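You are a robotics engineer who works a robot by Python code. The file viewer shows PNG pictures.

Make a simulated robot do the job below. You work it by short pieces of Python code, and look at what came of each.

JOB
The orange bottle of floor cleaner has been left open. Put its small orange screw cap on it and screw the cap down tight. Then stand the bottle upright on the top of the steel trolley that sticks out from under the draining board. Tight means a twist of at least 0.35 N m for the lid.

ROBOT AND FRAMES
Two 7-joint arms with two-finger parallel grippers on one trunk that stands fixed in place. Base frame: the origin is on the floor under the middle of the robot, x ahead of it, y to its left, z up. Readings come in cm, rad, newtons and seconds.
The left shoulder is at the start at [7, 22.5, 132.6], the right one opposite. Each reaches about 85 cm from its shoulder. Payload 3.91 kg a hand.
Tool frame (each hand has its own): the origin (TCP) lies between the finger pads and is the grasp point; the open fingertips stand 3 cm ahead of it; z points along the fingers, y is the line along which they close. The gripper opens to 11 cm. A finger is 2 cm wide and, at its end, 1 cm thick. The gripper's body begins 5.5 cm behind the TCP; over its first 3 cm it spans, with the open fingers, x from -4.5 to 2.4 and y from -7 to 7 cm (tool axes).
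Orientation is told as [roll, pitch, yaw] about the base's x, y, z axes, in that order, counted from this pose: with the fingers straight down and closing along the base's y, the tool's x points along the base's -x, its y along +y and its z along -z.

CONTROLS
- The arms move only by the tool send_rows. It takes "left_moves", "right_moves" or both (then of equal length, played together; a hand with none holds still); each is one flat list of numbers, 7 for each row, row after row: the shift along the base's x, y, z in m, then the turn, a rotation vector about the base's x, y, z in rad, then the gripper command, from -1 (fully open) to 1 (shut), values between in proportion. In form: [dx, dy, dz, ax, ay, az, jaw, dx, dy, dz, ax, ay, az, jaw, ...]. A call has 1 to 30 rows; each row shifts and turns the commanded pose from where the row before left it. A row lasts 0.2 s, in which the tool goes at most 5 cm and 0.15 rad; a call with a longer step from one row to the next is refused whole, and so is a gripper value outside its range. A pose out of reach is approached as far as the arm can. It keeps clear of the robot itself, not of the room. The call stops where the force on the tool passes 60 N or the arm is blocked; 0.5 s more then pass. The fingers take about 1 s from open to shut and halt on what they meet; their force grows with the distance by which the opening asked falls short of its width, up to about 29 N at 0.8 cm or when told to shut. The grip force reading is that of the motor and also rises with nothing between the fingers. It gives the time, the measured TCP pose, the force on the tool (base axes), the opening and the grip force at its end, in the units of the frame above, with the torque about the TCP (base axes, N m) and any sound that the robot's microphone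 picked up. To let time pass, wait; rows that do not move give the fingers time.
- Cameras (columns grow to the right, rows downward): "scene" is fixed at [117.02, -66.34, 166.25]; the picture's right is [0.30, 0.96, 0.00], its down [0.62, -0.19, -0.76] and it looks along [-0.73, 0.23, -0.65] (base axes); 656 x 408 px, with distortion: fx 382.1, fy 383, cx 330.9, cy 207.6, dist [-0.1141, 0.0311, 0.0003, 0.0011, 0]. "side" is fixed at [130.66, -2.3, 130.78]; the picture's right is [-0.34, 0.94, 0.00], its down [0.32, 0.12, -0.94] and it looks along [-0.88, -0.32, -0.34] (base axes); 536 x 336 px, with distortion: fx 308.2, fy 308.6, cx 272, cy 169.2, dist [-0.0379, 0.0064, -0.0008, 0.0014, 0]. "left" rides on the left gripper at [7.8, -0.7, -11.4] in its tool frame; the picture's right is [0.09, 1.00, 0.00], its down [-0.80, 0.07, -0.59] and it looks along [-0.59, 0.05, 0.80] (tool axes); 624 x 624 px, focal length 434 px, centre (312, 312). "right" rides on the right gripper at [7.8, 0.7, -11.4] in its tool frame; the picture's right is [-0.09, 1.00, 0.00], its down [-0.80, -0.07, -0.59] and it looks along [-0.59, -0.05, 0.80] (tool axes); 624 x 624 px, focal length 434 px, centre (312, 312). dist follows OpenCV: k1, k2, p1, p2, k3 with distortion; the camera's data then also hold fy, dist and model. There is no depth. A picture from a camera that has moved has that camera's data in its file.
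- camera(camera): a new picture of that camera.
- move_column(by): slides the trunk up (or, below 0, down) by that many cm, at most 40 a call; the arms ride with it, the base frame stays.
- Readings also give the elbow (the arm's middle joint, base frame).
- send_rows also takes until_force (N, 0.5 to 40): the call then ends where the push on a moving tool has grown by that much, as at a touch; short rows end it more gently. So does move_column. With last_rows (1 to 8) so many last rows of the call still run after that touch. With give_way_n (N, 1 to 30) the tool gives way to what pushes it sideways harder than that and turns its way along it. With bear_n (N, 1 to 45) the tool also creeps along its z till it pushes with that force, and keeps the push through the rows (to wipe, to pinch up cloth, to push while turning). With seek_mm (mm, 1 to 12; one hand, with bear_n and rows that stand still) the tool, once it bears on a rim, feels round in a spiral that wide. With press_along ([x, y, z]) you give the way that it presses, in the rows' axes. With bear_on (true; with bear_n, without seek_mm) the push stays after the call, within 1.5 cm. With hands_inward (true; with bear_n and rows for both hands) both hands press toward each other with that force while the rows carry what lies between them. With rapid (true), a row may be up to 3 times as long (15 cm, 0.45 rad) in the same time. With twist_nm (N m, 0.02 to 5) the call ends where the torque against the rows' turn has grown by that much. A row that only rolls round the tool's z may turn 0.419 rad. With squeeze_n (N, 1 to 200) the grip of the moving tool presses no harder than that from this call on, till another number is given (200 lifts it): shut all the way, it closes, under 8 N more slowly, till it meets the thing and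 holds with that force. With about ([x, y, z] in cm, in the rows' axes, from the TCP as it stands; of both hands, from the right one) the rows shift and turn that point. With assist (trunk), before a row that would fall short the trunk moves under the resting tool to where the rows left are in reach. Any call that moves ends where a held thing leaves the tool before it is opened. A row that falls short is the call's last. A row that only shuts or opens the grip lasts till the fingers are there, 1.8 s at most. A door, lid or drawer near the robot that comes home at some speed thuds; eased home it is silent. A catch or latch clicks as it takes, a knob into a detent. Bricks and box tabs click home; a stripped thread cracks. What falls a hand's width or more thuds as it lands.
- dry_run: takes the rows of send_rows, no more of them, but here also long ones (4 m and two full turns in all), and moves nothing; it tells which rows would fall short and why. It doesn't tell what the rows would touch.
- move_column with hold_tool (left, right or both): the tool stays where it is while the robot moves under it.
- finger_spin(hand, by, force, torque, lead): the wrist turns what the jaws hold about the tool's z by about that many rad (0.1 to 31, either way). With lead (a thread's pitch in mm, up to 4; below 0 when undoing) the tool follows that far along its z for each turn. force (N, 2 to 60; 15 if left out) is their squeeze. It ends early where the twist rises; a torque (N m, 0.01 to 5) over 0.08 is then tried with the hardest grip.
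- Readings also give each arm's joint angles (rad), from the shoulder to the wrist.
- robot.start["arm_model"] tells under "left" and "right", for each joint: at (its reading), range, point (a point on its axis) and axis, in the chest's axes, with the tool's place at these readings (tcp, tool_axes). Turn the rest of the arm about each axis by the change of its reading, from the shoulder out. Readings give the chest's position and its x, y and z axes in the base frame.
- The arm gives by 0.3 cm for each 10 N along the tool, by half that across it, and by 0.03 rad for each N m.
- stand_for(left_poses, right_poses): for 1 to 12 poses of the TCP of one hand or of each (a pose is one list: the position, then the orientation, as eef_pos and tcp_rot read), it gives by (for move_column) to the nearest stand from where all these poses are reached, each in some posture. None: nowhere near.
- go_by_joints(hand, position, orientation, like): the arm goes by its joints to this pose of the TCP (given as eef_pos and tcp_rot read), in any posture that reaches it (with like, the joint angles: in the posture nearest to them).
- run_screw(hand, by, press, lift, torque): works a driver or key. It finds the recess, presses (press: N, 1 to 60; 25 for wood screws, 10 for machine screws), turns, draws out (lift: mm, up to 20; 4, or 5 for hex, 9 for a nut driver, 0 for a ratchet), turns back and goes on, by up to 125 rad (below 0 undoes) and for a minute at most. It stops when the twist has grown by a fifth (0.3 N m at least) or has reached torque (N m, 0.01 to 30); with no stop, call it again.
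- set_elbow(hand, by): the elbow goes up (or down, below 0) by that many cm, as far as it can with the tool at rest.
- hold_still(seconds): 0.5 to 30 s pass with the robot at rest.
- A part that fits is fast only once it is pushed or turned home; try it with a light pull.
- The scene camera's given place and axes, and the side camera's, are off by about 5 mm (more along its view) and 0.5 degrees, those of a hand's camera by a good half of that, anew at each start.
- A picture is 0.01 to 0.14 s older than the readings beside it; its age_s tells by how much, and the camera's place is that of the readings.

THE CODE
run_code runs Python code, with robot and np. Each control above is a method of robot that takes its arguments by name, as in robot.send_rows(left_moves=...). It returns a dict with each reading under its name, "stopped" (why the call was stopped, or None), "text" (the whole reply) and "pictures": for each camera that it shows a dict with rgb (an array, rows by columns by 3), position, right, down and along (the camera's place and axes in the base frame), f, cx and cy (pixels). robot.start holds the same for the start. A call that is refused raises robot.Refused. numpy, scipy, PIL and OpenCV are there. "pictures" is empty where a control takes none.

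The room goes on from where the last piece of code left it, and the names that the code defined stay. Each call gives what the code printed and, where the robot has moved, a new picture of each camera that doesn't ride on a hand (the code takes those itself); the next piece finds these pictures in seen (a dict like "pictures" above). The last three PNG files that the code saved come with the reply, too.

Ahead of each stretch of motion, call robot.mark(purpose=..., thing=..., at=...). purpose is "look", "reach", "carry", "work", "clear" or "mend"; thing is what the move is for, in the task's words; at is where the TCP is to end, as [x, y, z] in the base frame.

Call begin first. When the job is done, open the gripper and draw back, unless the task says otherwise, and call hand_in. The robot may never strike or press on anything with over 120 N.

Request:
begin()

```text
The code runs in /workdir/runs/start0.
t: 0.0
left_eef_pos: [44.22, -4.25, 132.23]
left_tcp_rot: [0.002, 0.001, 0.002]
left_ft_force: [0.0, 0.1, 0.1]
left_torque: [-0.01, -0.02, -0.02]
left_opening: 11.02
left_grasp_force: 0.0
left_joint angles: [2.805, -0.093, -2.344, 1.566, -0.548, 1.225, -2.876]
left_elbow: [17.89, 18.58, 160.38]
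right_eef_pos: [30.08, -32.55, 134.41]
right_tcp_rot: [0.001, 0.0, 0.0]
right_ft_force: [-0.1, 0.1, -0.8]
right_torque: [-0.01, 0.0, -0.01]
right_opening: 11.01
right_grasp_force: 0.0
right_joint angles: [0.34, 2.524, 0.229, 2.154, -1.463, 1.093, 2.161]
right_elbow: [0.41, -39.45, 156.52]
trunk travel left (down, up): [-82.1, 11.9]
chest position: [0.34, -0.17, 132.57]
chest axes: [[1.0, 0.0, -0.0026], [0.0, 1.0, 0.0016], [0.0026, -0.0016, 1.0]]
at 0 s; pictures: scene, side
```

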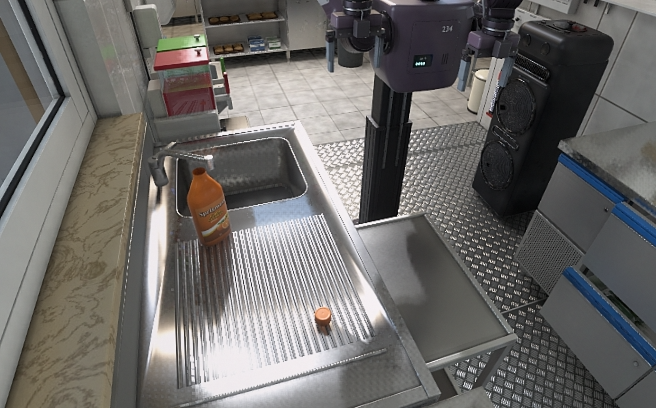

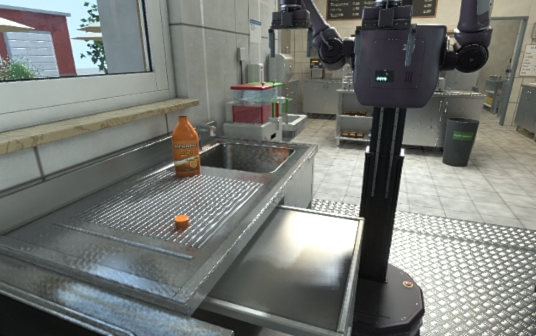

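```python
import numpy as np, cv2, json
from PIL import Image
print(robot.start.keys())
for k,v in robot.start.items():
    if k not in('pictures','text'): print(k, v)
P=robot.start['pictures']
for n,p in P.items():
    print(n,{k:(v if k!='rgb' else v.shape) for k,v in p.items()})
def crop(p,x0,y0,x1,y1,s,name):
    im=Image.fromarray(np.asarray(p['rgb']).astype(np.uint8)).crop((x0,y0,x1,y1)).resize(((x1-x0)*s,(y1-y0)*s),Image.BICUBIC)
    im.save(name)
crop(P['scene'],0,0,656,408,2,'a.png')
crop(P['side'],0,0,536,336,2,'b.png')
```

```text
dict_keys(['stopped', 'text', 't', 'left_eef_pos', 'left_tcp_rot', 'left_ft_force', 'left_torque', 'left_opening', 'left_grasp_force', 'left_joint angles', 'left_elbow', 'right_eef_pos', 'right_tcp_rot', 'right_ft_force', 'right_torque', 'right_opening', 'right_grasp_force', 'right_joint angles', 'right_elbow', 'trunk travel left (down, up)', 'chest position', 'chest axes', 'pictures', 'arm_model'])
stopped None
t 0.0
left_eef_pos [44.22, -4.25, 132.23]
left_tcp_rot [0.002, 0.001, 0.002]
left_ft_force [0.0, 0.1, 0.1]
left_torque [-0.01, -0.02, -0.02]
left_opening 11.02
left_grasp_force 0.0
left_joint angles [2.805, -0.093, -2.344, 1.566, -0.548, 1.225, -2.876]
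left_elbow [17.89, 18.58, 160.38]
right_eef_pos [30.08, -32.55, 134.41]
right_tcp_rot [0.001, 0.0, 0.0]
right_ft_force [-0.1, 0.1, -0.8]
right_torque [-0.01, 0.0, -0.01]
right_opening 11.01
right_grasp_force 0.0
right_joint angles [0.34, 2.524, 0.229, 2.154, -1.463, 1.093, 2.161]
right_elbow [0.41, -39.45, 156.52]
trunk travel left (down, up) [-82.1, 11.9]
chest position [0.34, -0.17, 132.57]
chest axes [[1.0, 0.0, -0.0026], [0.0, 1.0, 0.0016], [0.0026, -0.0016, 1.0]]
arm_model {'left': {'at': [2.80474, -0.09215, -2.34415, 1.56539, -0.54821, 1.22522, -2.87718], 'range': [[-1.15192, 2.96706], [-0.40143, 2.56563], [-2.56563, 2.56563], [0.03491, 2.51327], [-1.46608, 1.46608], [-2.00713, 2.00713], [-3.00197, 3.00197]], 'point': [[6.66, 15.71, 0.01], [6.66, 22.71, 0.0], [9.6, 21.9, 8.47], [17.74, 18.57, 27.64], [36.62, -1.93, 21.4], [43.44, -3.78, 18.89], [43.47, -3.8, 13.39]], 'axis': [[0.0, -1.0, 0.0016], [-0.9447, 0.0005, 0.328], [-0.3267, 0.0905, -0.9408], [0.6971, 0.6953, -0.1752], [-0.3232, 0.0866, -0.9424], [0.2613, 0.9652, -0.0009], [-0.004, 0.0021, 1.0]], 'slides': [False, False, False, False, False, False, False], 'tcp': [43.52, -3.82, -0.11], 'tool_axes': [[-1.0, -0.0001, -0.004], [-0.0001, 1.0, -0.0021], [0.004, -0.0021, -1.0]]}, 'right': {'at': [0.34016, 2.52375, 0.22881, 2.15339, -1.46328, 1.09258, 2.16002], 'range': [[-1.15192, 2.96706], [-0.40143, 2.56563], [-2.56563, 2.56563], [0.03491, 2.51327], [-1.46608, 1.46608], [-2.00713, 2.00713], [-3.00197, 3.00197]], 'point': [[6.66, -15.29, 0.06], [6.66, -22.29, 0.07], [4.2, -27.49, 6.99], [0.19, -39.26, 24.03], [25.77, -26.54, 24.49], [29.48, -32.08, 21.07], [29.51, -32.09, 15.57]], 'axis': [[0.0, -1.0, 0.0016], [-0.9419, -0.0005, -0.336], [-0.2739, -0.5781, 0.7687], [-0.4032, 0.7946, 0.4539], [0.2517, -0.3806, 0.8898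], [0.8315, 0.5556, 0.0025], [0.0045, -0.0022, -1.0]], 'slides': [False, False, False, False, False, False, False], 'tcp': [29.57, -32.12, 2.07], 'tool_axes': [[-1.0, 0.0001, -0.0045], [0.0001, 1.0, -0.0022], [0.0045, -0.0022, -1.0]]}}
scene {'position': array([117.02, -66.34, 166.25]), 'right': array([0.2961, 0.9552, 0.    ]), 'down': array([ 0.6207, -0.1924, -0.7601]), 'along': array([-0.726 ,  0.225 , -0.6498]), 'f': 382.1, 'cx': 330.9, 'cy': 207.6, 'fy': 383.0, 'dist': array([-0.1141,  0.0311,  0.0003,  0.0011,  0.    ]), 'model': 'radial', 'age_s': 0.056, 'rgb': (408, 656, 3)}
right {'position': array([ 22.53, -31.95, 145.7 ]), 'right': array([8.810e-02, 9.961e-01, 6.000e-04]), 'down': array([ 0.8017, -0.0712,  0.5935]), 'along': array([ 0.5913, -0.0518, -0.8048]), 'f': 434.2, 'cx': 312.0, 'cy': 312.0, 'age_s': 0.036, 'rgb': (624, 624, 3)}
left {'position': array([ 36.26,  -4.86, 143.63]), 'right': array([-8.790e-02,  9.961e-01,  1.000e-04]), 'down': array([0.8022, 0.0708, 0.5928]), 'along': array([ 0.5905,  0.0522, -0.8054]), 'f': 434.2, 'cx': 312.0, 'cy': 312.0, 'age_s': 0.037, 'rgb': (624, 624, 3)}
side {'position': array([130.66,  -2.3 , 130.78]), 'right': array([-0.3423,  0.9396,  0.    ]), 'down': array([ 0.3163,  0.1152, -0.9416]), 'along': array([-0.8848, -0.3223, -0.3366]), 'f': 308.2, 'cx': 272.0, 'cy': 169.2, 'fy': 308.6, 'dist': array([-0.0379,  0.0064, -0.0008,  0.0014,  0.    ]), 'model': 'radial', 'age_s': 0.105, 'rgb': (336, 536, 3)}
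at 0 s; pictures: a.png, b.png
```

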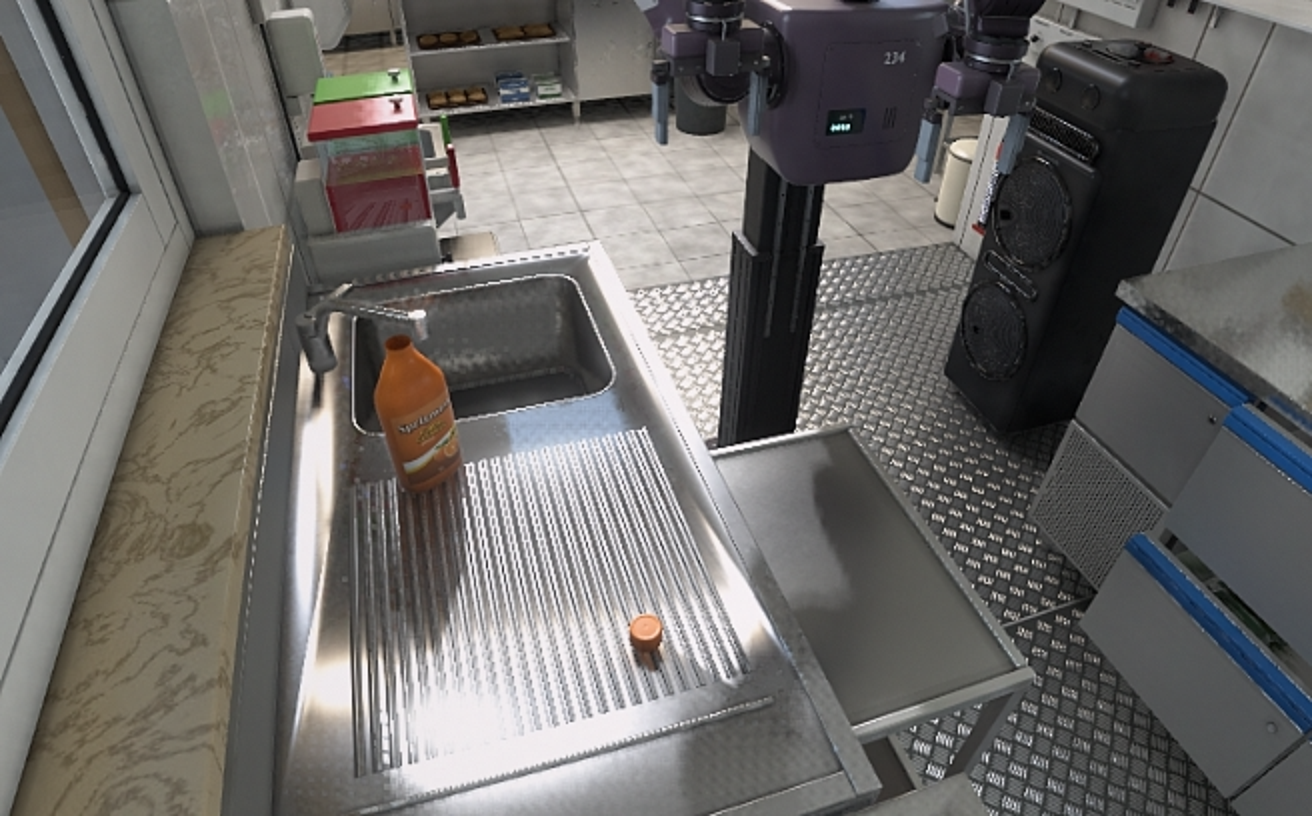

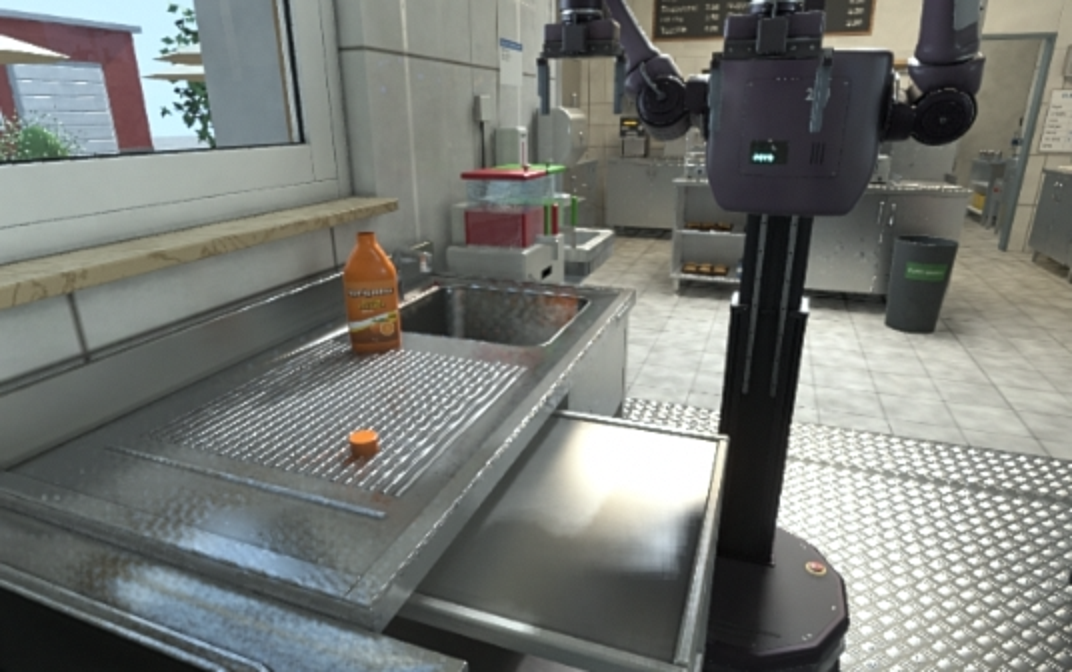

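```python
crop(P['scene'],160,140,260,260,8,'a.png')
crop(P['side'],150,100,230,190,10,'b.png')
Image.fromarray(np.hstack([P['left']['rgb'],P['right']['rgb']]).astype(np.uint8)).save('c.png')
```

```text
at 0 s; pictures: a.png, b.png, c.png
```

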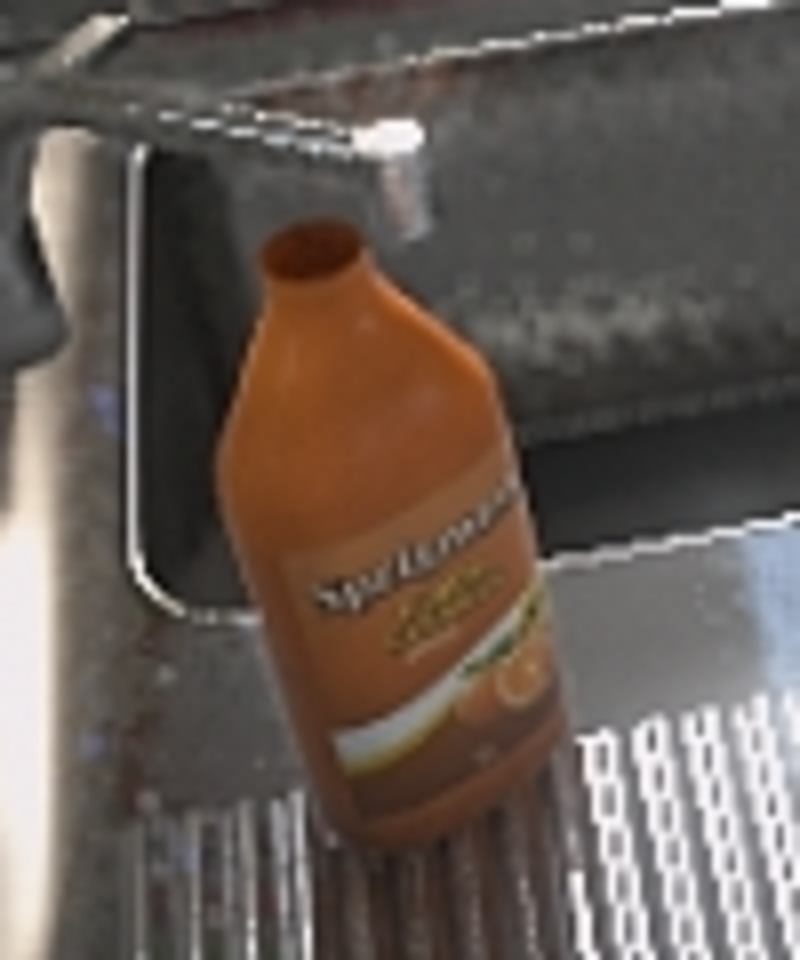

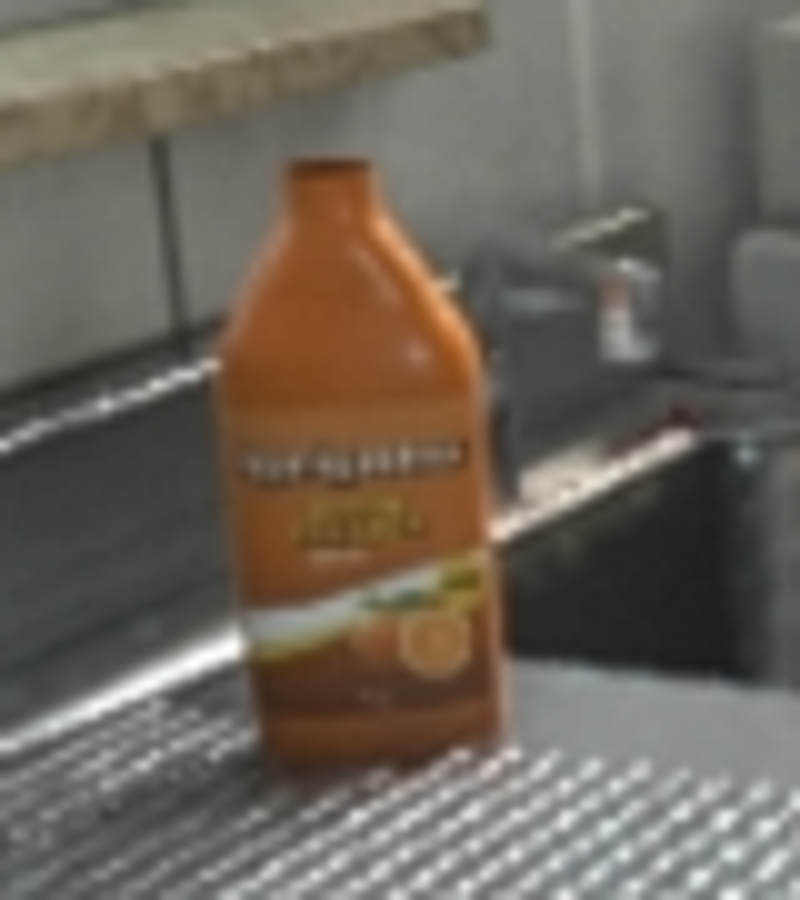

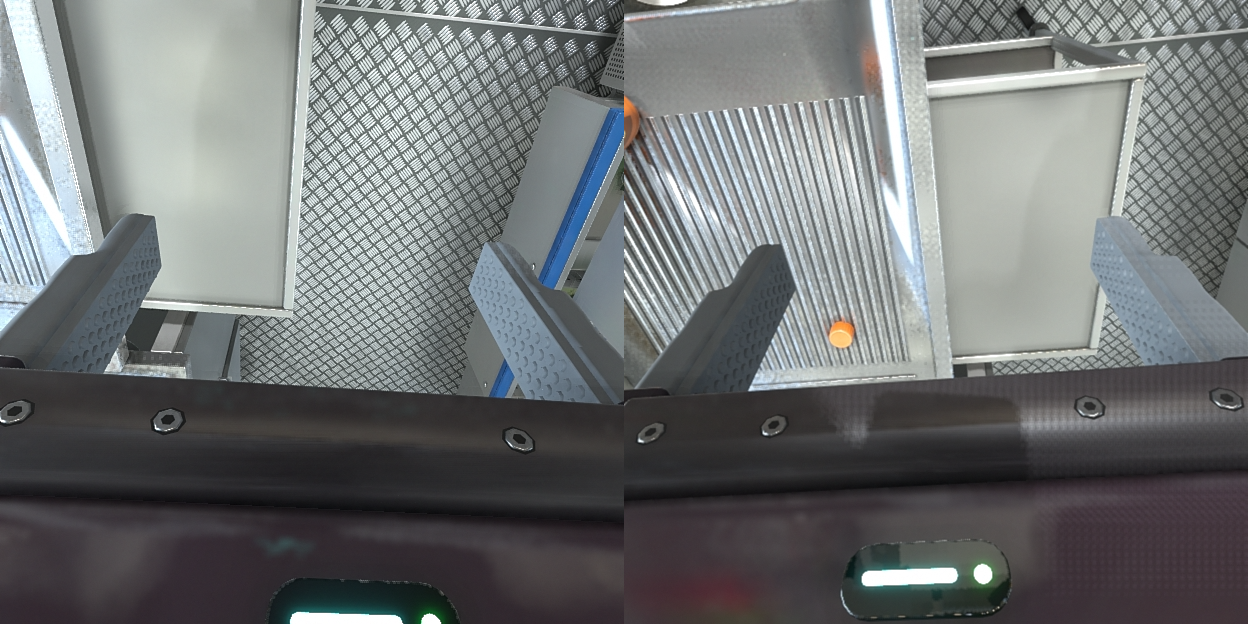

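```python
def Kd(p):
    K=np.array([[p['f'],0,p['cx']],[0,p.get('fy',p['f']),p['cy']],[0,0,1.]])
    d=np.array(p.get('dist',np.zeros(5)),float)
    return K,d
def Rm(p): return np.array([p['right'],p['down'],p['along']],float)
def ray(p,u,v):
    K,d=Kd(p)
    x=cv2.undistortPointsIter(np.array([[[u,v]]],float),K,d,None,None,(cv2.TERM_CRITERIA_COUNT|cv2.TERM_CRITERIA_EPS,100,1e-9))[0,0]
    r=Rm(p).T@np.array([x[0],x[1],1.]); return np.array(p['position'],float), r/np.linalg.norm(r)
def proj(p,X):
    K,d=Kd(p); X=np.atleast_2d(np.array(X,float))
    c=(X-np.array(p['position']))@Rm(p).T
    return cv2.projectPoints(c.reshape(-1,1,3),np.zeros(3),np.zeros(3),K,d)[0].reshape(-1,2)
def tri(obs):
    A=np.zeros((3,3));b=np.zeros(3);rs=[]
    for p,u,v in obs:
        o,r=ray(p,u,v);M=np.eye(3)-np.outer(r,r);A+=M;b+=M@o;rs.append((o,M))
    X=np.linalg.solve(A,b)
    return X.round(2),[round(float(np.linalg.norm(M@(X-o))),2) for o,M in rs]
def onz(p,u,v,z):
    o,r=ray(p,u,v);return (o+r*(z-o[2])/r[2]).round(2)
S,D,Rr,Ll=P['scene'],P['side'],P['right'],P['left']
def tile(items,name,s=12):
    ims=[]
    for p,u,v,h in items:
        im=Image.fromarray(np.asarray(p['rgb']).astype(np.uint8)).crop((u-h,v-h,u+h,v+h)).resize((480,480),Image.BICUBIC)
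        ims.append(np.array(im))
    Image.fromarray(np.hstack(ims)).save(name)
tile([(S,323,317,20),(D,182,222,20),(Rr,218,334,20)],'a.png')
print('cap',tri([(S,322.5,316.5),(D,181.5,221.5),(Rr,217.5,334)]))
print('mouth',tri([(S,160+313/8-.5,140+250/8-.5),(D,150+328/10-.5,100+165/10-.5)]))
print('trolley near corner',tri([(S,424,213),(D,363,218),(Rr,520,65)]))
print('trolley far corner',tri([(S,516,337),(Rr,473,354),(Ll,293,317)]))
```

```text
cap (array([ 67.62, -52.49,  88.17]), [0.66, 0.32, 0.5])
mouth (array([ 30.94, -75.39, 110.37]), [0.26, 0.26])
trolley near corner (array([32.44, -5.45, 79.62]), [0.91, 0.47, 0.54])
trolley far corner (array([83.61, -5.01, 80.2 ]), [1.33, 0.36, 1.01])
at 0 s; pictures: a.png
```

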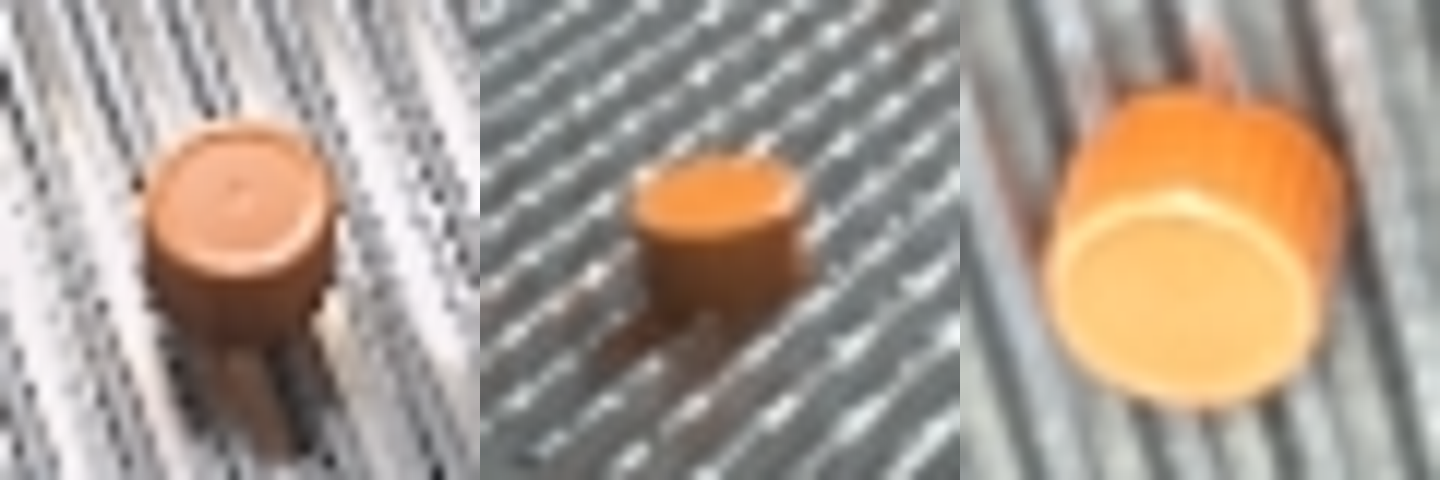

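```python
ct,e=tri([(S,322.5,312.9),(D,181.3,218),(Rr,216.1,338.3)]);print('cap top',ct,e)
print('S+R',tri([(S,322.5,312.9),(Rr,216.1,338.3)]),'D+R',tri([(D,181.3,218),(Rr,216.1,338.3)]),'S+D',tri([(S,322.5,312.9),(D,181.3,218)]))
for p,w in((S,190/12),(D,170/12),(Rr,272/12)):
    c=Rm(p)@(ct-p['position']);print('diam',w*c[2]/p['f'])
# bottle
def sc(x,y):return (160+x/8-.5,140+y/8-.5)
def sd(x,y):return (150+x/10-.5,100+y/10-.5)
print('label TL',tri([(S,*sc(290,555)),(D,*sd(228,412))]))
print('label TR',tri([(S,*sc(510,440)),(D,*sd(468,405))]))
print('label BL',tri([(S,*sc(358,822)),(D,*sd(262,720))]))
print('orange',tri([(S,*sc(520,682)),(D,*sd(435,645))]))
print('swoosh L',tri([(S,*sc(336,740)),(D,*sd(245,615))]))
print('tap tip',tri([(S,*sc(410,235)),(D,*sd(632,355))]))
m,_=tri([(S,*sc(313,250)),(D,*sd(328,165))])
for p,w in((S,104/8),(D,88/10)):
    c=Rm(p)@(m-p['position']);print('neck diam',w*c[2]/p['f'])
for p,w in((S,290/8),(D,262/10)):
    c=Rm(p)@(m-[0,0,8]-p['position']);print('body w',w*c[2]/p['f'])
crop(Rr,0,0,340,400,3,'a.png')
```

```text
cap top [ 67.54 -52.46  89.35] [0.7, 0.41, 0.49]
S+R (array([ 67.45, -52.51,  89.83]), [0.52, 0.52]) D+R (array([ 68.01, -52.13,  89.25]), [0.09, 0.09]) S+D (array([ 66.66, -52.88,  88.55]), [0.23, 0.23])
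diam 3.6885782517665535
diam 3.9512443056456843
diam 3.8122655826807925
label TL (array([ 34.76, -78.29, 101.27]), [0.32, 0.32])
label TR (array([ 30.08, -70.61, 100.93]), [0.12, 0.12])
label BL (array([ 34.1 , -78.81,  88.24]), [0.32, 0.32])
orange (array([ 31.54, -72.13,  91.25]), [0.12, 0.12])
swoosh L (array([ 34.74, -78.59,  92.91]), [0.29, 0.29])
tap tip (array([ 12.96, -73.41,  98.86]), [0.07, 0.07])
neck diam 3.2923122271656635
neck diam 3.3880619312134983
body w 9.673660579691179
body w 10.316098597663855
at 0 s; pictures: a.png
```

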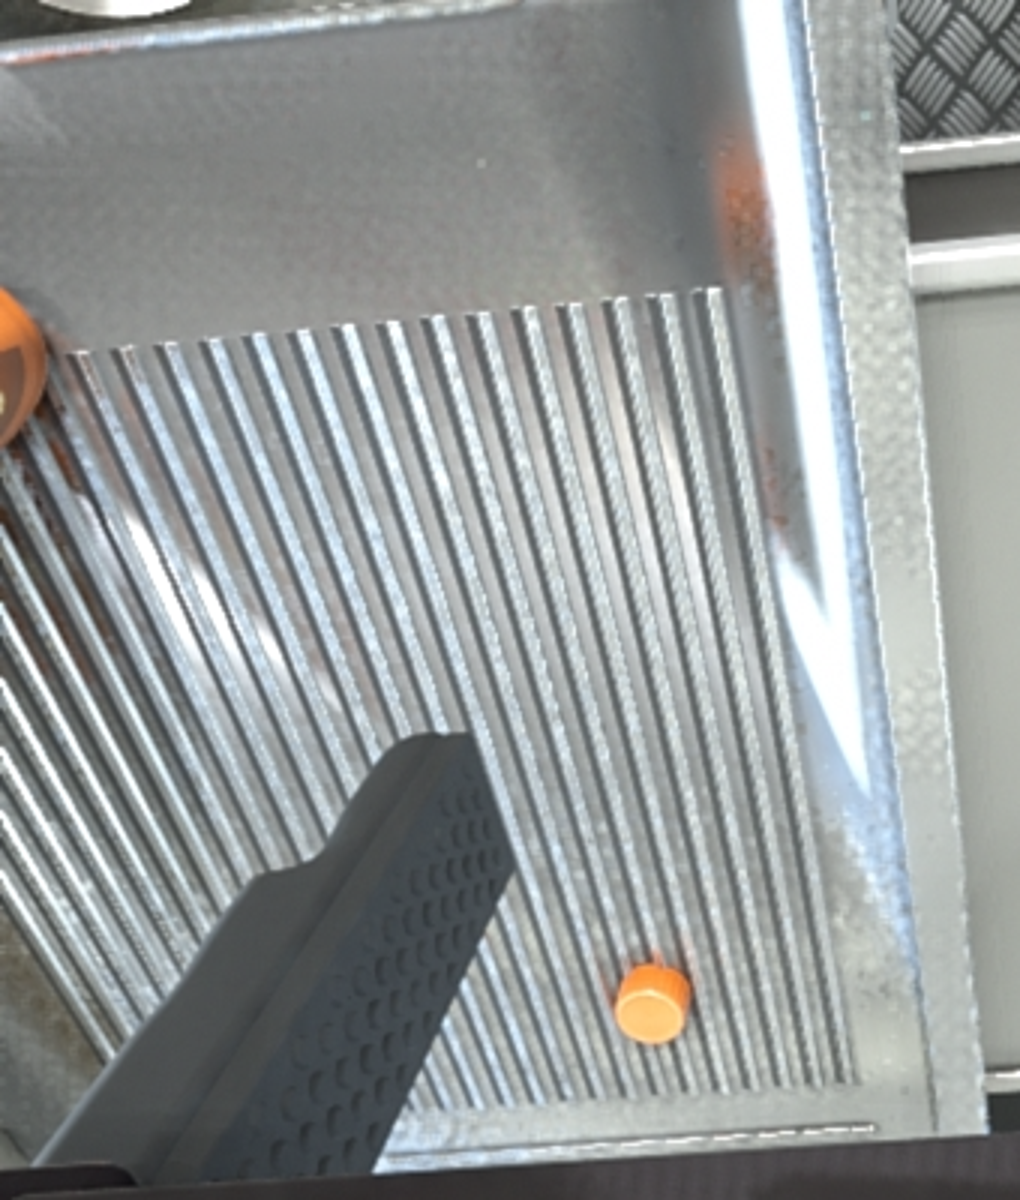

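```python
crop(S,280,180,540,408,4,'a.png')
crop(D,150,150,400,336,4,'b.png')
print('rib near-front end',tri([(S,322.5,214.5),(D,263.5,183.5),(Rr,238,96.5)]))
print('rib far-front end',tri([(S,374,336),(D,196,247),(Rr,284,361)]))
print('ridge end',tri([(S,386,350),(D,191,257.5),(Rr,291.5,376)]))
print('sill corner',tri([(S,143,113),(D,199,100)]))
print('board far front corner',tri([(S,440,394),(D,185,305)]))
print('board near front corner',tri([(S,299,121),(D,317,145)]))
for u,v in [(297,0),(308,150),(329,375),(275,0),(290,200),(310,375),(255,95),(262,170)]:
    print((u,v),onz(Rr,u,v,86.8),onz(Rr,u,v,89))
print('bottle edge in right cam',onz(Rr,16,122,87.5))
```

```text
rib near-front end (array([ 31.67, -42.04,  87.26]), [0.61, 0.37, 0.39])
rib far-front end (array([ 75.67, -42.37,  87.21]), [0.79, 0.32, 0.7])
ridge end (array([ 79.69, -41.24,  87.11]), [0.63, 0.32, 0.51])
sill corner (array([ -6.96, -92.03, 111.45]), [0.35, 0.35])
board far front corner (array([ 91.83, -34.48,  85.67]), [0.24, 0.24])
board near front corner (array([-31.77, -35.02,  86.52]), [0.24, 0.24])
(297, 0) [ 23.11 -33.63  86.8 ] [ 23.09 -33.56  89.  ]
(308, 150) [ 39.25 -33.93  86.8 ] [ 38.63 -33.85  89.  ]
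(329, 375) [ 80.81 -33.85  86.8 ] [ 78.63 -33.77  89.  ]
(275, 0) [ 22.9  -36.04  86.8 ] [ 22.89 -35.89  89.  ]
(290, 200) [ 45.9  -37.11  86.8 ] [ 45.02 -36.92  89.  ]
(310, 375) [ 80.49 -37.42  86.8 ] [ 78.32 -37.21  89.  ]
(255, 95) [ 32.11 -39.81  86.8 ] [ 31.75 -39.52  89.  ]
(262, 170) [ 41.34 -40.39  86.8 ] [ 40.63 -40.08  89.  ]
bottle edge in right cam [ 32.39 -70.19  87.5 ]
at 0 s; pictures: a.png, b.png
```

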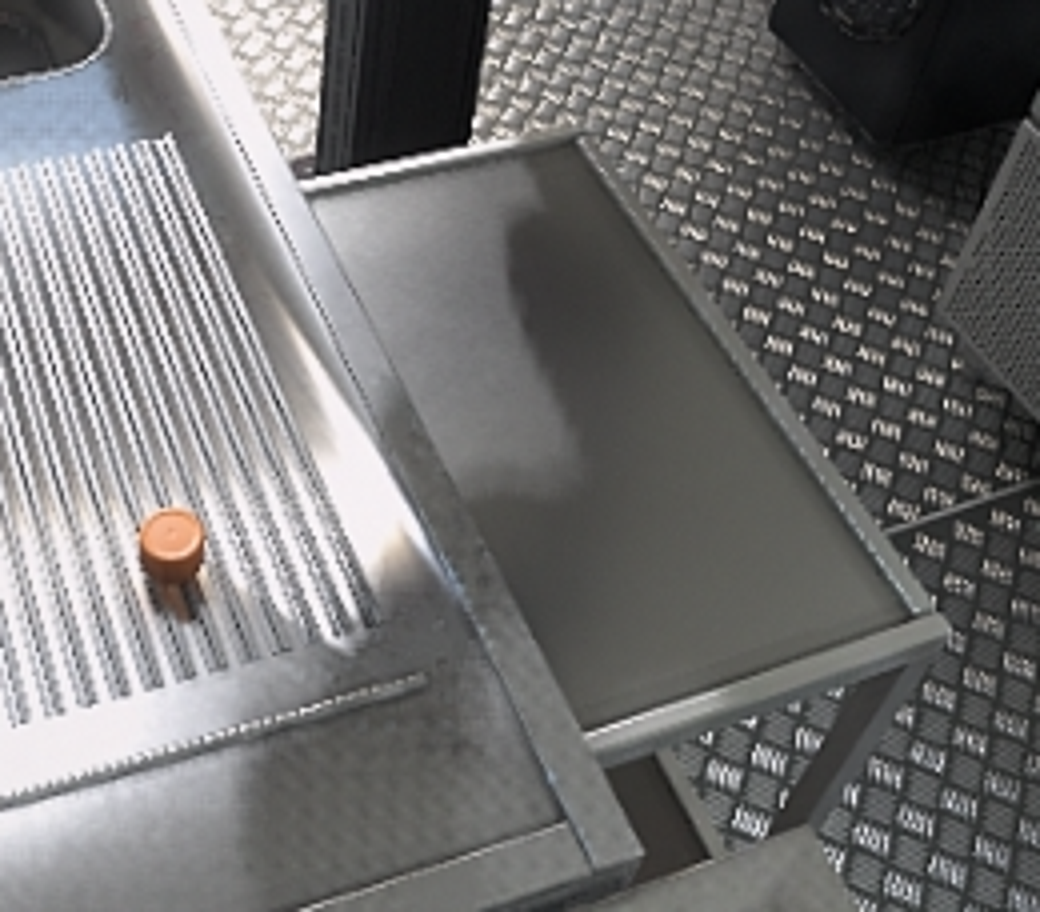

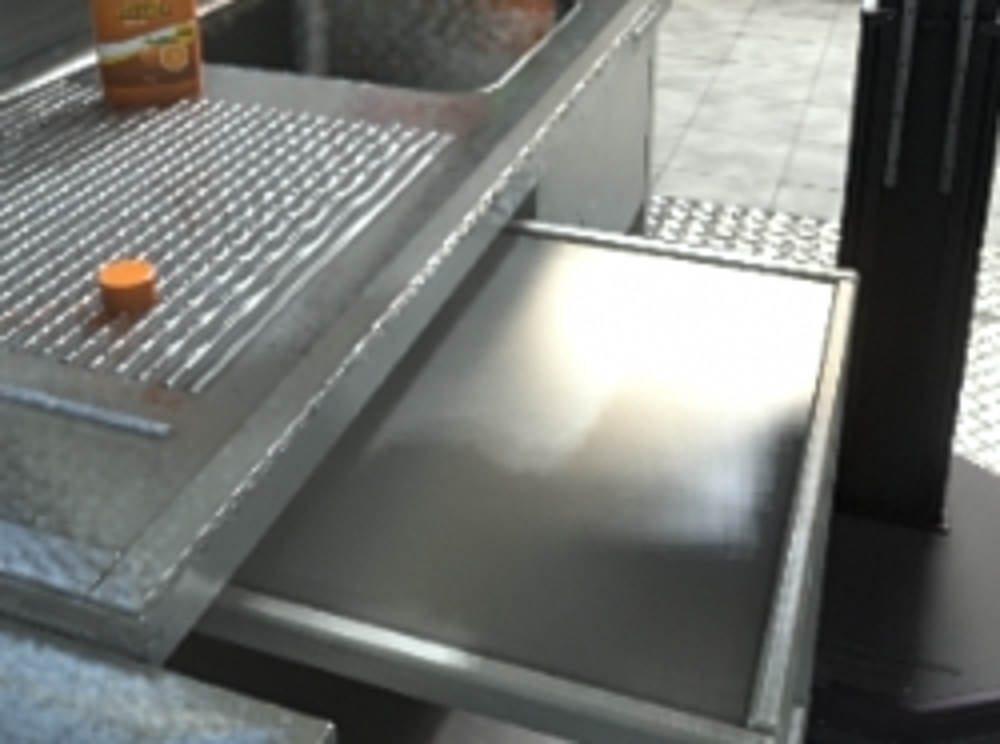

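```python
from scipy.spatial.transform import Rotation as Rot
from scipy.optimize import least_squares
R0=np.diag([-1.,1,-1])
def rpy2R(r): return Rot.from_euler('xyz',r).as_matrix()@R0
def R2rpy(R): return Rot.from_matrix(R@R0.T).as_euler('xyz')
AM=robot.start['arm_model']
CH=np.array(robot.start['chest position']);CA=np.array(robot.start['chest axes']).T
def fk(h,q,chz=None):
    m=AM[h];R=np.eye(3);t=np.zeros(3);pts=[]
    for i in range(7):
        p=np.array(m['point'][i]);a=np.array(m['axis'][i]);a=a/np.linalg.norm(a)
        pts.append(R@p+t)
        Ri=Rot.from_rotvec(a*(q[i]-m['at'][i])).as_matrix()
        t=R@(p-Ri@p)+t;R=R@Ri
    c=CH.copy()
    if chz is not None:c[2]=chz
    T=CA@(R@np.array(m['tcp'])+t)+c
    return T,CA@R@np.array(m['tool_axes']).T,np.array([CA@p+c for p in pts])
print(fk('right',robot.start['right_joint angles'])[:2]);print(fk('left',robot.start['left_joint angles'])[:2])
def sf(l=None,r=None):
    kw={}
    if l:kw['left_poses']=l
    if r:kw['right_poses']=r
    try:
        o=robot.stand_for(**kw);return o['text'] if isinstance(o,dict) else o
    except robot.Refused as e:return 'REF '+str(e)
print('neck',sf(r=[[31,-75.4,111.8,0,0,0.54]]))
for yaw in (0,-0.46,-1.57,1.57,3.14): print('cap',yaw,sf(r=[[67.7,-52.3,90.5,0,0,yaw]]))
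for pit in (3,6,10,15,20): print('cap lean',pit,sf(r=[[67.7,-52.3,90.5,0,-np.radians(pit),-0.46]]))
```

```text
(array([ 29.90276735, -32.27941171, 134.49743929]), array([[-1.00001262e+00,  4.83770788e-04,  1.23956454e-03],
       [ 4.96951678e-04,  1.00000333e+00, -7.11299046e-04],
       [-1.23969382e-03, -7.11139899e-04, -1.00001618e+00]]))
(array([ 43.83763052,  -3.9999972 , 132.3094335 ]), array([[-1.00001023e+00, -5.58856392e-04,  1.41559155e-03],
       [-5.45518260e-04,  1.00000318e+00,  5.50999401e-04],
       [-1.41610312e-03,  5.50612108e-04, -1.00001371e+00]]))
neck by: 0.0
cap 0 by: None
cap -0.46 by: None
cap -1.57 by: None
cap 1.57 by: None
cap 3.14 by: None
cap lean 3 by: None
cap lean 6 by: None
cap lean 10 by: None
cap lean 15 by: -20.0
cap lean 20 by: -20.0
at 0 s; pictures: scene, side
```

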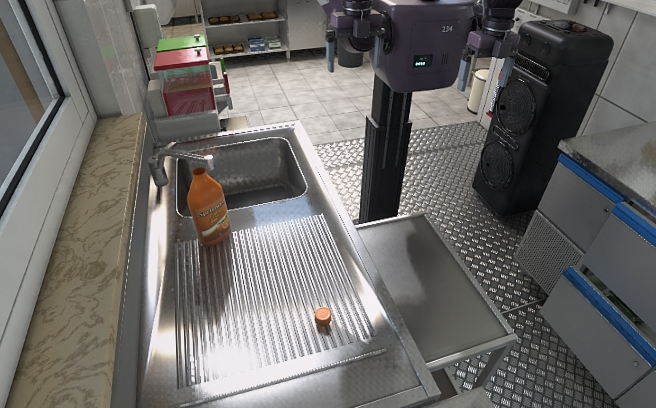

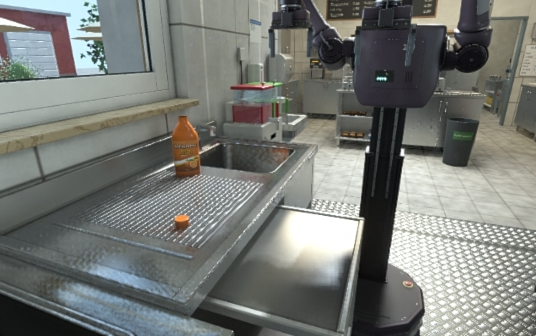

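```python
def ik(h,pos,R,chz,q0,w=0.02,margin=0.03):
    rg=np.array(AM[h]['range']);lo,hi=rg[:,0]+margin,rg[:,1]-margin
    q0=np.clip(q0,lo+1e-4,hi-1e-4)
    def f(q):
        T,Rt,_=fk(h,q,chz)
        return np.r_[T-pos,20*Rot.from_matrix(Rt@R.T).as_rotvec(),w*(q-q0)]
    s=least_squares(f,q0,bounds=(lo,hi),max_nfev=60)
    return s.x,np.linalg.norm(s.fun[:6])
rng=np.random.default_rng(0)
def iks(h,pos,R,chz,n=8):
    rg=np.array(AM[h]['range']);out=[]
    for i in range(n):
        q,e=ik(h,np.array(pos,float),R,chz,rng.uniform(rg[:,0],rg[:,1]))
        if e<0.1: out.append((q.round(2),fk(h,q,chz)[2][3].round(0)))
    return out
def side_R(head,pit,camup=True):
    z=np.array([np.cos(head)*np.cos(pit),np.sin(head)*np.cos(pit),-np.sin(pit)])
    up=np.array([0,0,1.]);x=up-z*(z@up);x/=np.linalg.norm(x)
    if not camup:x=-x
    return np.array([x,np.cross(z,x),z]).T
import time;t0=time.time()
for W in ([36,-48],[42,-48],[48,-47]):
  for hd in (-60,-75,-90):
    for pit in (0,15):
        R=side_R(np.radians(hd),np.radians(pit))
        pos=np.array([*W,97.])-1.2*np.array([np.cos(np.radians(hd)),np.sin(np.radians(hd)),0])
        print(W,hd,pit,sf(l=[[*pos,*R2rpy(R)]]))
print(sf(r=[[31,-75.4,111.8,0,0,0.54],[31,-75.4,115,0,0,0.54],[67.7,-52.3,90.5,0,-np.radians(20),-0.46]]))
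print(sf(r=[[38,-48,111.8,0,0,0.54],[38,-48,116,0,0,0.54],[67.7,-52.3,90.5,0,-np.radians(20),-0.46]]))
print(time.time()-t0)
```

```text
solution.py:74: UserWarning: Gimbal lock detected. Setting third angle to zero since it is not possible to uniquely determine all angles.
[36, -48] -60 0 by: None
[36, -48] -60 15 by: None
[36, -48] -75 0 by: None
[36, -48] -75 15 by: None
[36, -48] -90 0 by: None
[36, -48] -90 15 by: None
[42, -48] -60 0 by: None
[42, -48] -60 15 by: None
[42, -48] -75 0 by: None
[42, -48] -75 15 by: None
[42, -48] -90 0 by: None
[42, -48] -90 15 by: None
[48, -47] -60 0 by: None
[48, -47] -60 15 by: None
[48, -47] -75 0 by: None
[48, -47] -75 15 by: None
[48, -47] -90 0 by: None
[48, -47] -90 15 by: None
by: -10.0
by: -20.0
4.623904466629028
at 0 s; pictures: scene, side
```

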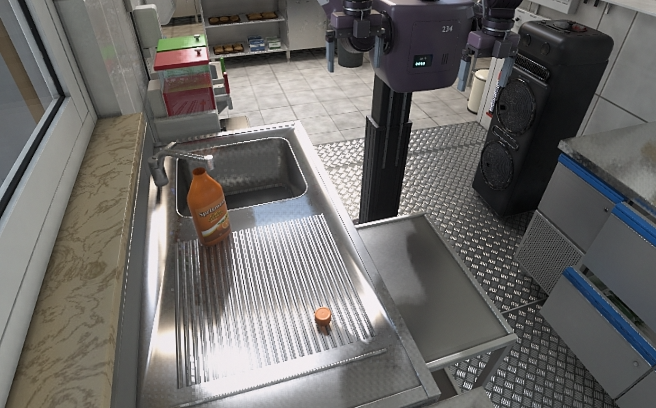

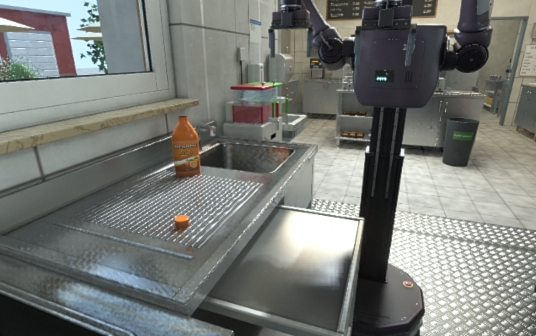

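```python
import warnings;warnings.filterwarnings('ignore')
t0=time.time()
for W in ([40,-42],[46,-38],[40,-36],[46,-30],[46,-22],[46,-15]):
  s=''
  for hd,pit in ((-45,10),(-60,10),(-75,10),(-90,10),(-60,30)):
        R=side_R(np.radians(hd),np.radians(pit))
        pos=np.array([*W,99.])-1.5*np.array([np.cos(np.radians(hd)),np.sin(np.radians(hd)),0])
        s+=f' | {hd},{pit} '+sf(l=[[*pos,*R2rpy(R)]])
  print(W,s)
print(time.time()-t0)
R=side_R(np.radians(-75),np.radians(10))
for W in ([40,-46],[40,-40],[45,-25]):
    print(W,iks('left',[*W,98],R,112.6,6))
```

```text
[40, -42]  | -45,10 by: None | -60,10 by: -20.0 | -75,10 by: -30.0 | -90,10 by: -30.0 | -60,30 by: None
[46, -38]  | -45,10 by: -20.0 | -60,10 by: -20.0 | -75,10 by: -30.0 | -90,10 by: -30.0 | -60,30 by: -20.0
[40, -36]  | -45,10 by: -10.0 | -60,10 by: -10.0 | -75,10 by: -10.0 | -90,10 by: -20.0 | -60,30 by: -10.0
[46, -30]  | -45,10 by: -10.0 | -60,10 by: -10.0 | -75,10 by: -10.0 | -90,10 by: -20.0 | -60,30 by: 0.0
[46, -22]  | -45,10 by: 0.0 | -60,10 by: 0.0 | -75,10 by: 0.0 | -90,10 by: -10.0 | -60,30 by: 0.0
[46, -15]  | -45,10 by: 0.0 | -60,10 by: 0.0 | -75,10 by: 0.0 | -90,10 by: 0.0 | -60,30 by: 0.0
7.010294198989868
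[40, -46] []
[40, -40] [(array([ 0.98, -0.24, -1.36,  1.36, -0.19, -0.35, -2.18]), array([31., 14., 97.])), (array([ 1.19, -0.22, -1.56,  1.37, -0.08, -0.32, -1.92]), array([ 34.,  14., 102.]))]
[45, -25] [(array([ 0.86,  0.19, -1.14,  1.73, -0.41, -0.27, -2.19]), array([30., 26., 94.]))]
at 0 s; pictures: scene, side
```

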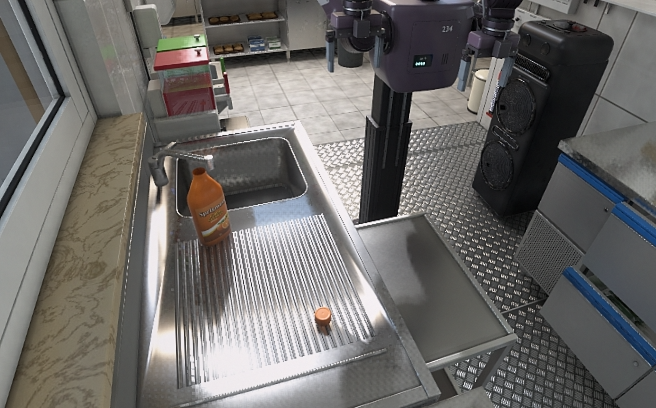

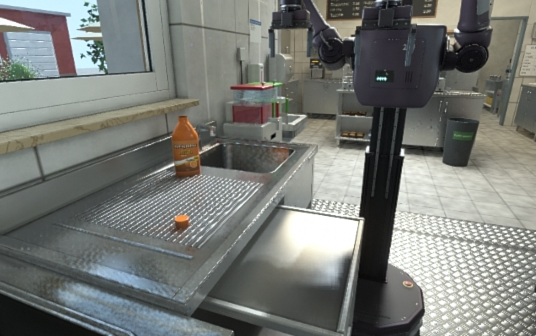

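```python
def lean_R(head,lean):  # fingers down, leaning outward along heading, camera on the near side
    return rpy2R([0,-lean,head])
def track(h,q,poses,chz,n=6):
    out=[];T0,Ra,_=fk(h,q,chz)
    for pos,R in poses:
        pos=np.array(pos,float);rv=Rot.from_matrix(R@Ra.T).as_rotvec()
        for s in np.linspace(0,1,n+1)[1:]:
            q,e=ik(h,T0+(pos-T0)*s,Rot.from_rotvec(rv*s).as_matrix()@Ra,chz,q,w=0.2)
        out.append((q.round(2),round(e,2),fk(h,q,chz)[2][3].round(0)));T0,Ra=pos,R
    return out
t0=time.time()
for by in (-10,-14,-18):
    chz=132.57+by;print('by',by)
    ps=[([67.7,-52.3,96],lean_R(-.46,np.radians(22))),([67.7,-52.3,90.5],lean_R(-.46,np.radians(22))),
        ([50,-62,116],lean_R(-.8,np.radians(22))),([31,-75.4,116],lean_R(-1.15,np.radians(22))),([31,-75.4,112.5],lean_R(-1.15,0)),([31,-75.4,117],lean_R(-1.15,0)),([46,-20,115],lean_R(-1.15,0))]
    for o in track('right',np.array(robot.start['right_joint angles']),ps,chz):print('  ',*o)
print(time.time()-t0)
```

```text
by -10
   [-1.12  2.54  0.19  1.   -0.41  0.49  2.74] 1.49 [ 30. -39. 132.]
   [-1.12  2.54  0.09  1.13 -0.24  0.35  2.85] 3.92 [ 30. -39. 132.]
   [-0.33  2.51 -0.28  1.37 -0.71  0.66  2.73] 0.0 [ 16. -41. 145.]
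   [ 0.05  2.41 -0.77  1.38 -0.76  0.63  2.64] 0.0 [  7. -43. 144.]
   [-0.41  2.32 -0.73  0.97 -0.73  1.21  2.58] 0.0 [ 16. -45. 140.]
   [-0.43  2.38 -0.78  0.9  -0.72  1.33  2.56] 0.0 [ 17. -44. 141.]
   [-0.65  2.54  0.74  1.54 -1.44  0.96  2.97] 10.9 [ 24. -38. 142.]
by -14
   [-1.12  2.54  0.31  0.9  -0.59  0.56  2.6 ] 0.41 [ 30. -39. 128.]
   [-1.12  2.54  0.16  1.03 -0.35  0.45  2.78] 2.05 [ 30. -39. 128.]
   [-0.31  2.53 -0.24  1.3  -0.81  0.73  2.65] 0.0 [ 16. -40. 141.]
   [ 0.05  2.43 -0.7   1.3  -0.89  0.69  2.55] 0.0 [  7. -43. 140.]
   [-0.45  2.36 -0.74  0.88 -0.82  1.32  2.48] 0.0 [ 17. -45. 136.]
   [-0.49  2.41 -0.81  0.79 -0.79  1.47  2.48] 0.0 [ 18. -44. 137.]
   [-0.53  2.54  0.7   1.56 -1.44  1.01  2.97] 10.64 [ 21. -38. 140.]
by -18
   [-1.11  2.54  0.43  0.8  -0.79  0.59  2.44] 0.01 [ 30. -39. 124.]
   [-1.12  2.54  0.26  0.94 -0.52  0.54  2.66] 0.74 [ 30. -39. 124.]
   [-0.32  2.51 -0.12  1.17 -1.01  0.76  2.49] 0.0 [ 17. -40. 137.]
   [ 0.04  2.39 -0.56  1.15 -1.12  0.7   2.36] 0.0 [  8. -44. 136.]
   [-0.55  2.38 -0.76  0.72 -0.96  1.48  2.32] 0.0 [ 19. -44. 132.]
   [-0.59  2.41 -0.88  0.61 -0.86  1.66  2.36] 0.0 [ 20. -44. 132.]
   [-0.43  2.54  0.68  1.57 -1.44  1.05  2.97] 10.52 [ 19. -39. 137.]
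5.393460750579834
at 0 s; pictures: none, as the robot has not moved
```

```python
t0=time.time()
for by in (-12,-16):
    chz=132.57+by;print('by',by)
    for nm,pos,R in (('cap',[67.7,-52.3,90.5],lean_R(-.46,np.radians(22))),('neck',[31,-75.4,114],lean_R(-1.15,0)),('hand',[46,-20,113],lean_R(-.3,0))):
        print(nm)
        for q,el in iks('right',pos,R,chz,12):print('   ',q,el)
print(time.time()-t0)
```

```text
by -12
cap
    [ 1.69  0.66 -2.37  0.66 -0.81  0.38  2.3 ] [ 32. -40. 122.]
    [ 1.56  0.24  1.96  0.52  1.    0.18 -2.  ] [ 36. -31. 120.]
    [ 1.06  0.63 -0.22  0.55 -0.96 -1.01  1.08] [ 29. -40. 110.]
    [ 0.84  0.37  0.29  0.85 -0.07 -1.37  0.07] [ 29. -34. 104.]
    [ 1.35  0.67 -1.08  0.38 -1.12 -0.4   1.53] [ 31. -40. 116.]
    [ 1.13  0.65 -0.4   0.5  -1.03 -0.89  1.2 ] [ 30. -40. 112.]
neck
    [-0.48  2.33 -0.67  0.83 -0.97  1.31  2.35] [ 18. -45. 137.]
    [-0.39  2.42 -0.9   1.01 -0.32  1.31  2.9 ] [ 16. -44. 140.]
    [ 2.75  0.72  2.21  1.02 -0.22  1.31  2.97] [ 16. -43. 140.]
    [-0.68  2.27 -0.54  0.58 -1.32  1.38  2.  ] [ 20. -46. 134.]
    [ 2.25  0.89  2.54  0.41 -1.44  1.61  1.83] [ 22. -46. 131.]
    [ 2.58  0.98  2.06  0.52  1.37  1.42 -1.93] [ 16. -48. 133.]
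hand
    [-0.6   2.54  0.89  1.82 -1.36  0.72  2.89] [ 23. -38. 141.]
    [-0.6   2.54  0.89  1.82 -1.36  0.72  2.89] [ 23. -38. 141.]
    [-0.6   2.54  0.89  1.82 -1.36  0.72  2.89] [ 23. -38. 141.]
    [ 2.47  0.64 -2.16  1.8  -1.44  0.67  2.87] [ 23. -39. 140.]
    [ 2.47  0.64 -2.16  1.8  -1.44  0.67  2.87] [ 23. -39. 140.]
by -16
cap
    [ 1.65  0.69 -1.97  0.57 -1.07  0.18  2.01] [ 31. -40. 118.]
    [ 1.33  0.2   0.83  0.47  1.16 -0.8  -1.34] [ 36. -30. 111.]
    [ 0.89  0.43  0.27  0.87 -0.41 -1.44  0.38] [ 29. -35. 101.]
    [ 1.41  0.69 -1.06  0.42 -1.2  -0.45  1.55] [ 31. -40. 114.]
    [ 0.88  0.36  0.28  0.91  0.03 -1.46 -0.03] [ 30. -34. 100.]
neck
    [-0.58  2.36 -0.73  0.67 -1.05  1.49  2.23] [ 19. -45. 133.]
    [ 2.69  1.    2.2   0.48  1.26  1.66 -1.98] [ 15. -49. 130.]
    [-0.4   2.44 -0.91  0.93 -0.39  1.41  2.83] [ 17. -43. 136.]
    [ 2.76  0.69  2.19  0.95 -0.21  1.41  2.97] [ 16. -43. 137.]
    [-0.41  2.39 -1.13  0.85  0.7   1.43 -2.56] [ 16. -44. 135.]
    [-0.46  2.14 -0.93  0.48  1.26  1.67 -1.97] [ 15. -49. 129.]
    [-0.4   2.42 -1.11  0.9   0.53  1.42 -2.7 ] [ 16. -44. 136.]
hand
9.059130907058716
at 0 s; pictures: none, as the robot has not moved
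```

```python
def best(h,pos,R,chz,q0,free7=True):
    rg=np.array(AM[h]['range']);mid=rg.mean(1);half=(rg[:,1]-rg[:,0])/2
    from scipy.optimize import minimize
    pos=np.array(pos,float)
    def con(x):
        T,Rt,_=fk(h,x[:7],chz)
        rv=Rot.from_matrix(Rt@R.T).as_rotvec()
        return np.r_[(T-pos)/20,np.cross(Rt[:,2],R[:,2])[:2] if free7 else rv]
    n=6 if free7 else 7
    s=minimize(lambda x:-x[7],np.r_[q0,0],method='SLSQP',constraints=[{'type':'eq','fun':con},{'type':'ineq','fun':lambda x:np.r_[(x[:7]-rg[:,0])[:n],(rg[:,1]-x[:7])[:n]]-x[7]}],options={'maxiter':60})
    return s.x[:7].round(2),round(s.x[7],2),round(np.linalg.norm(con(s.x)),3)
t0=time.time()
qr=np.array([-0.5,2.4,0.6,1.5,-1.3,0.9,2.5])
for hh in (0,-6,-12):
    print('h',hh)
    for y in (-20,-26,-32,-38):
        print('  y',y,[ (x,best('right',[x,y,120+hh],lean_R(0,0),120,qr)[1]) for x in (40,46,52,58)])
print(time.time()-t0)
for by in (-16,-18,-20,-22):
    print(by,[(l,best('right',[67.7,-52.3,90.5],lean_R(-.46,np.radians(l)),132.57+by,np.array([-1.1,2.54,.26,.94,-.52,.54,2.66]),False)[1]) for l in (18,22,26,30,35)],
      'neck',best('right',[31,-75.4,113],lean_R(0,0),132.57+by,np.array([-0.55,2.38,-0.76,0.72,-0.96,1.48,2.32]))[1])
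```

```text
h 0
  y -20 [(40, np.float64(0.03)), (46, np.float64(-0.06)), (52, np.float64(-0.18)), (58, np.float64(-0.39))]
  y -26 [(40, np.float64(0.05)), (46, np.float64(-0.02)), (52, np.float64(-0.13)), (58, np.float64(-0.33))]
  y -32 [(40, np.float64(0.06)), (46, np.float64(0.0)), (52, np.float64(-0.1)), (58, np.float64(-0.33))]
  y -38 [(40, np.float64(0.05)), (46, np.float64(0.01)), (52, np.float64(-0.09)), (58, np.float64(-0.36))]
h -6
  y -20 [(40, np.float64(0.12)), (46, np.float64(0.03)), (52, np.float64(-0.08)), (58, np.float64(-0.23))]
  y -26 [(40, np.float64(0.16)), (46, np.float64(0.09)), (52, np.float64(-0.01)), (58, np.float64(-0.16))]
  y -32 [(40, np.float64(0.17)), (46, np.float64(0.12)), (52, np.float64(0.03)), (58, np.float64(-0.12))]
  y -38 [(40, np.float64(0.17)), (46, np.float64(0.13)), (52, np.float64(0.05)), (58, np.float64(-0.11))]
h -12
  y -20 [(40, np.float64(0.18)), (46, np.float64(0.1)), (52, np.float64(-0.0)), (58, np.float64(-0.14))]
  y -26 [(40, np.float64(0.23)), (46, np.float64(0.16)), (52, np.float64(0.07)), (58, np.float64(-0.07))]
  y -32 [(40, np.float64(0.25)), (46, np.float64(0.2)), (52, np.float64(0.12)), (58, np.float64(-0.01))]
  y -38 [(40, np.float64(0.26)), (46, np.float64(0.22)), (52, np.float64(0.15)), (58, np.float64(0.01))]
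1.7878258228302002
-16 [(18, np.float64(-0.08)), (22, np.float64(-0.04)), (26, np.float64(0.0)), (30, np.float64(0.03)), (35, np.float64(0.06))] neck 0.24
-18 [(18, np.float64(-0.06)), (22, np.float64(-0.01)), (26, np.float64(0.03)), (30, np.float64(0.07)), (35, np.float64(0.1))] neck 0.24
-20 [(18, np.float64(-0.04)), (22, np.float64(0.01)), (26, np.float64(0.06)), (30, np.float64(0.1)), (35, np.float64(0.13))] neck 0.22
-22 [(18, np.float64(-0.03)), (22, np.float64(0.03)), (26, np.float64(0.08)), (30, np.float64(0.12)), (35, np.float64(0.16))] neck 0.2
at 0 s; pictures: none, as the robot has not moved
```

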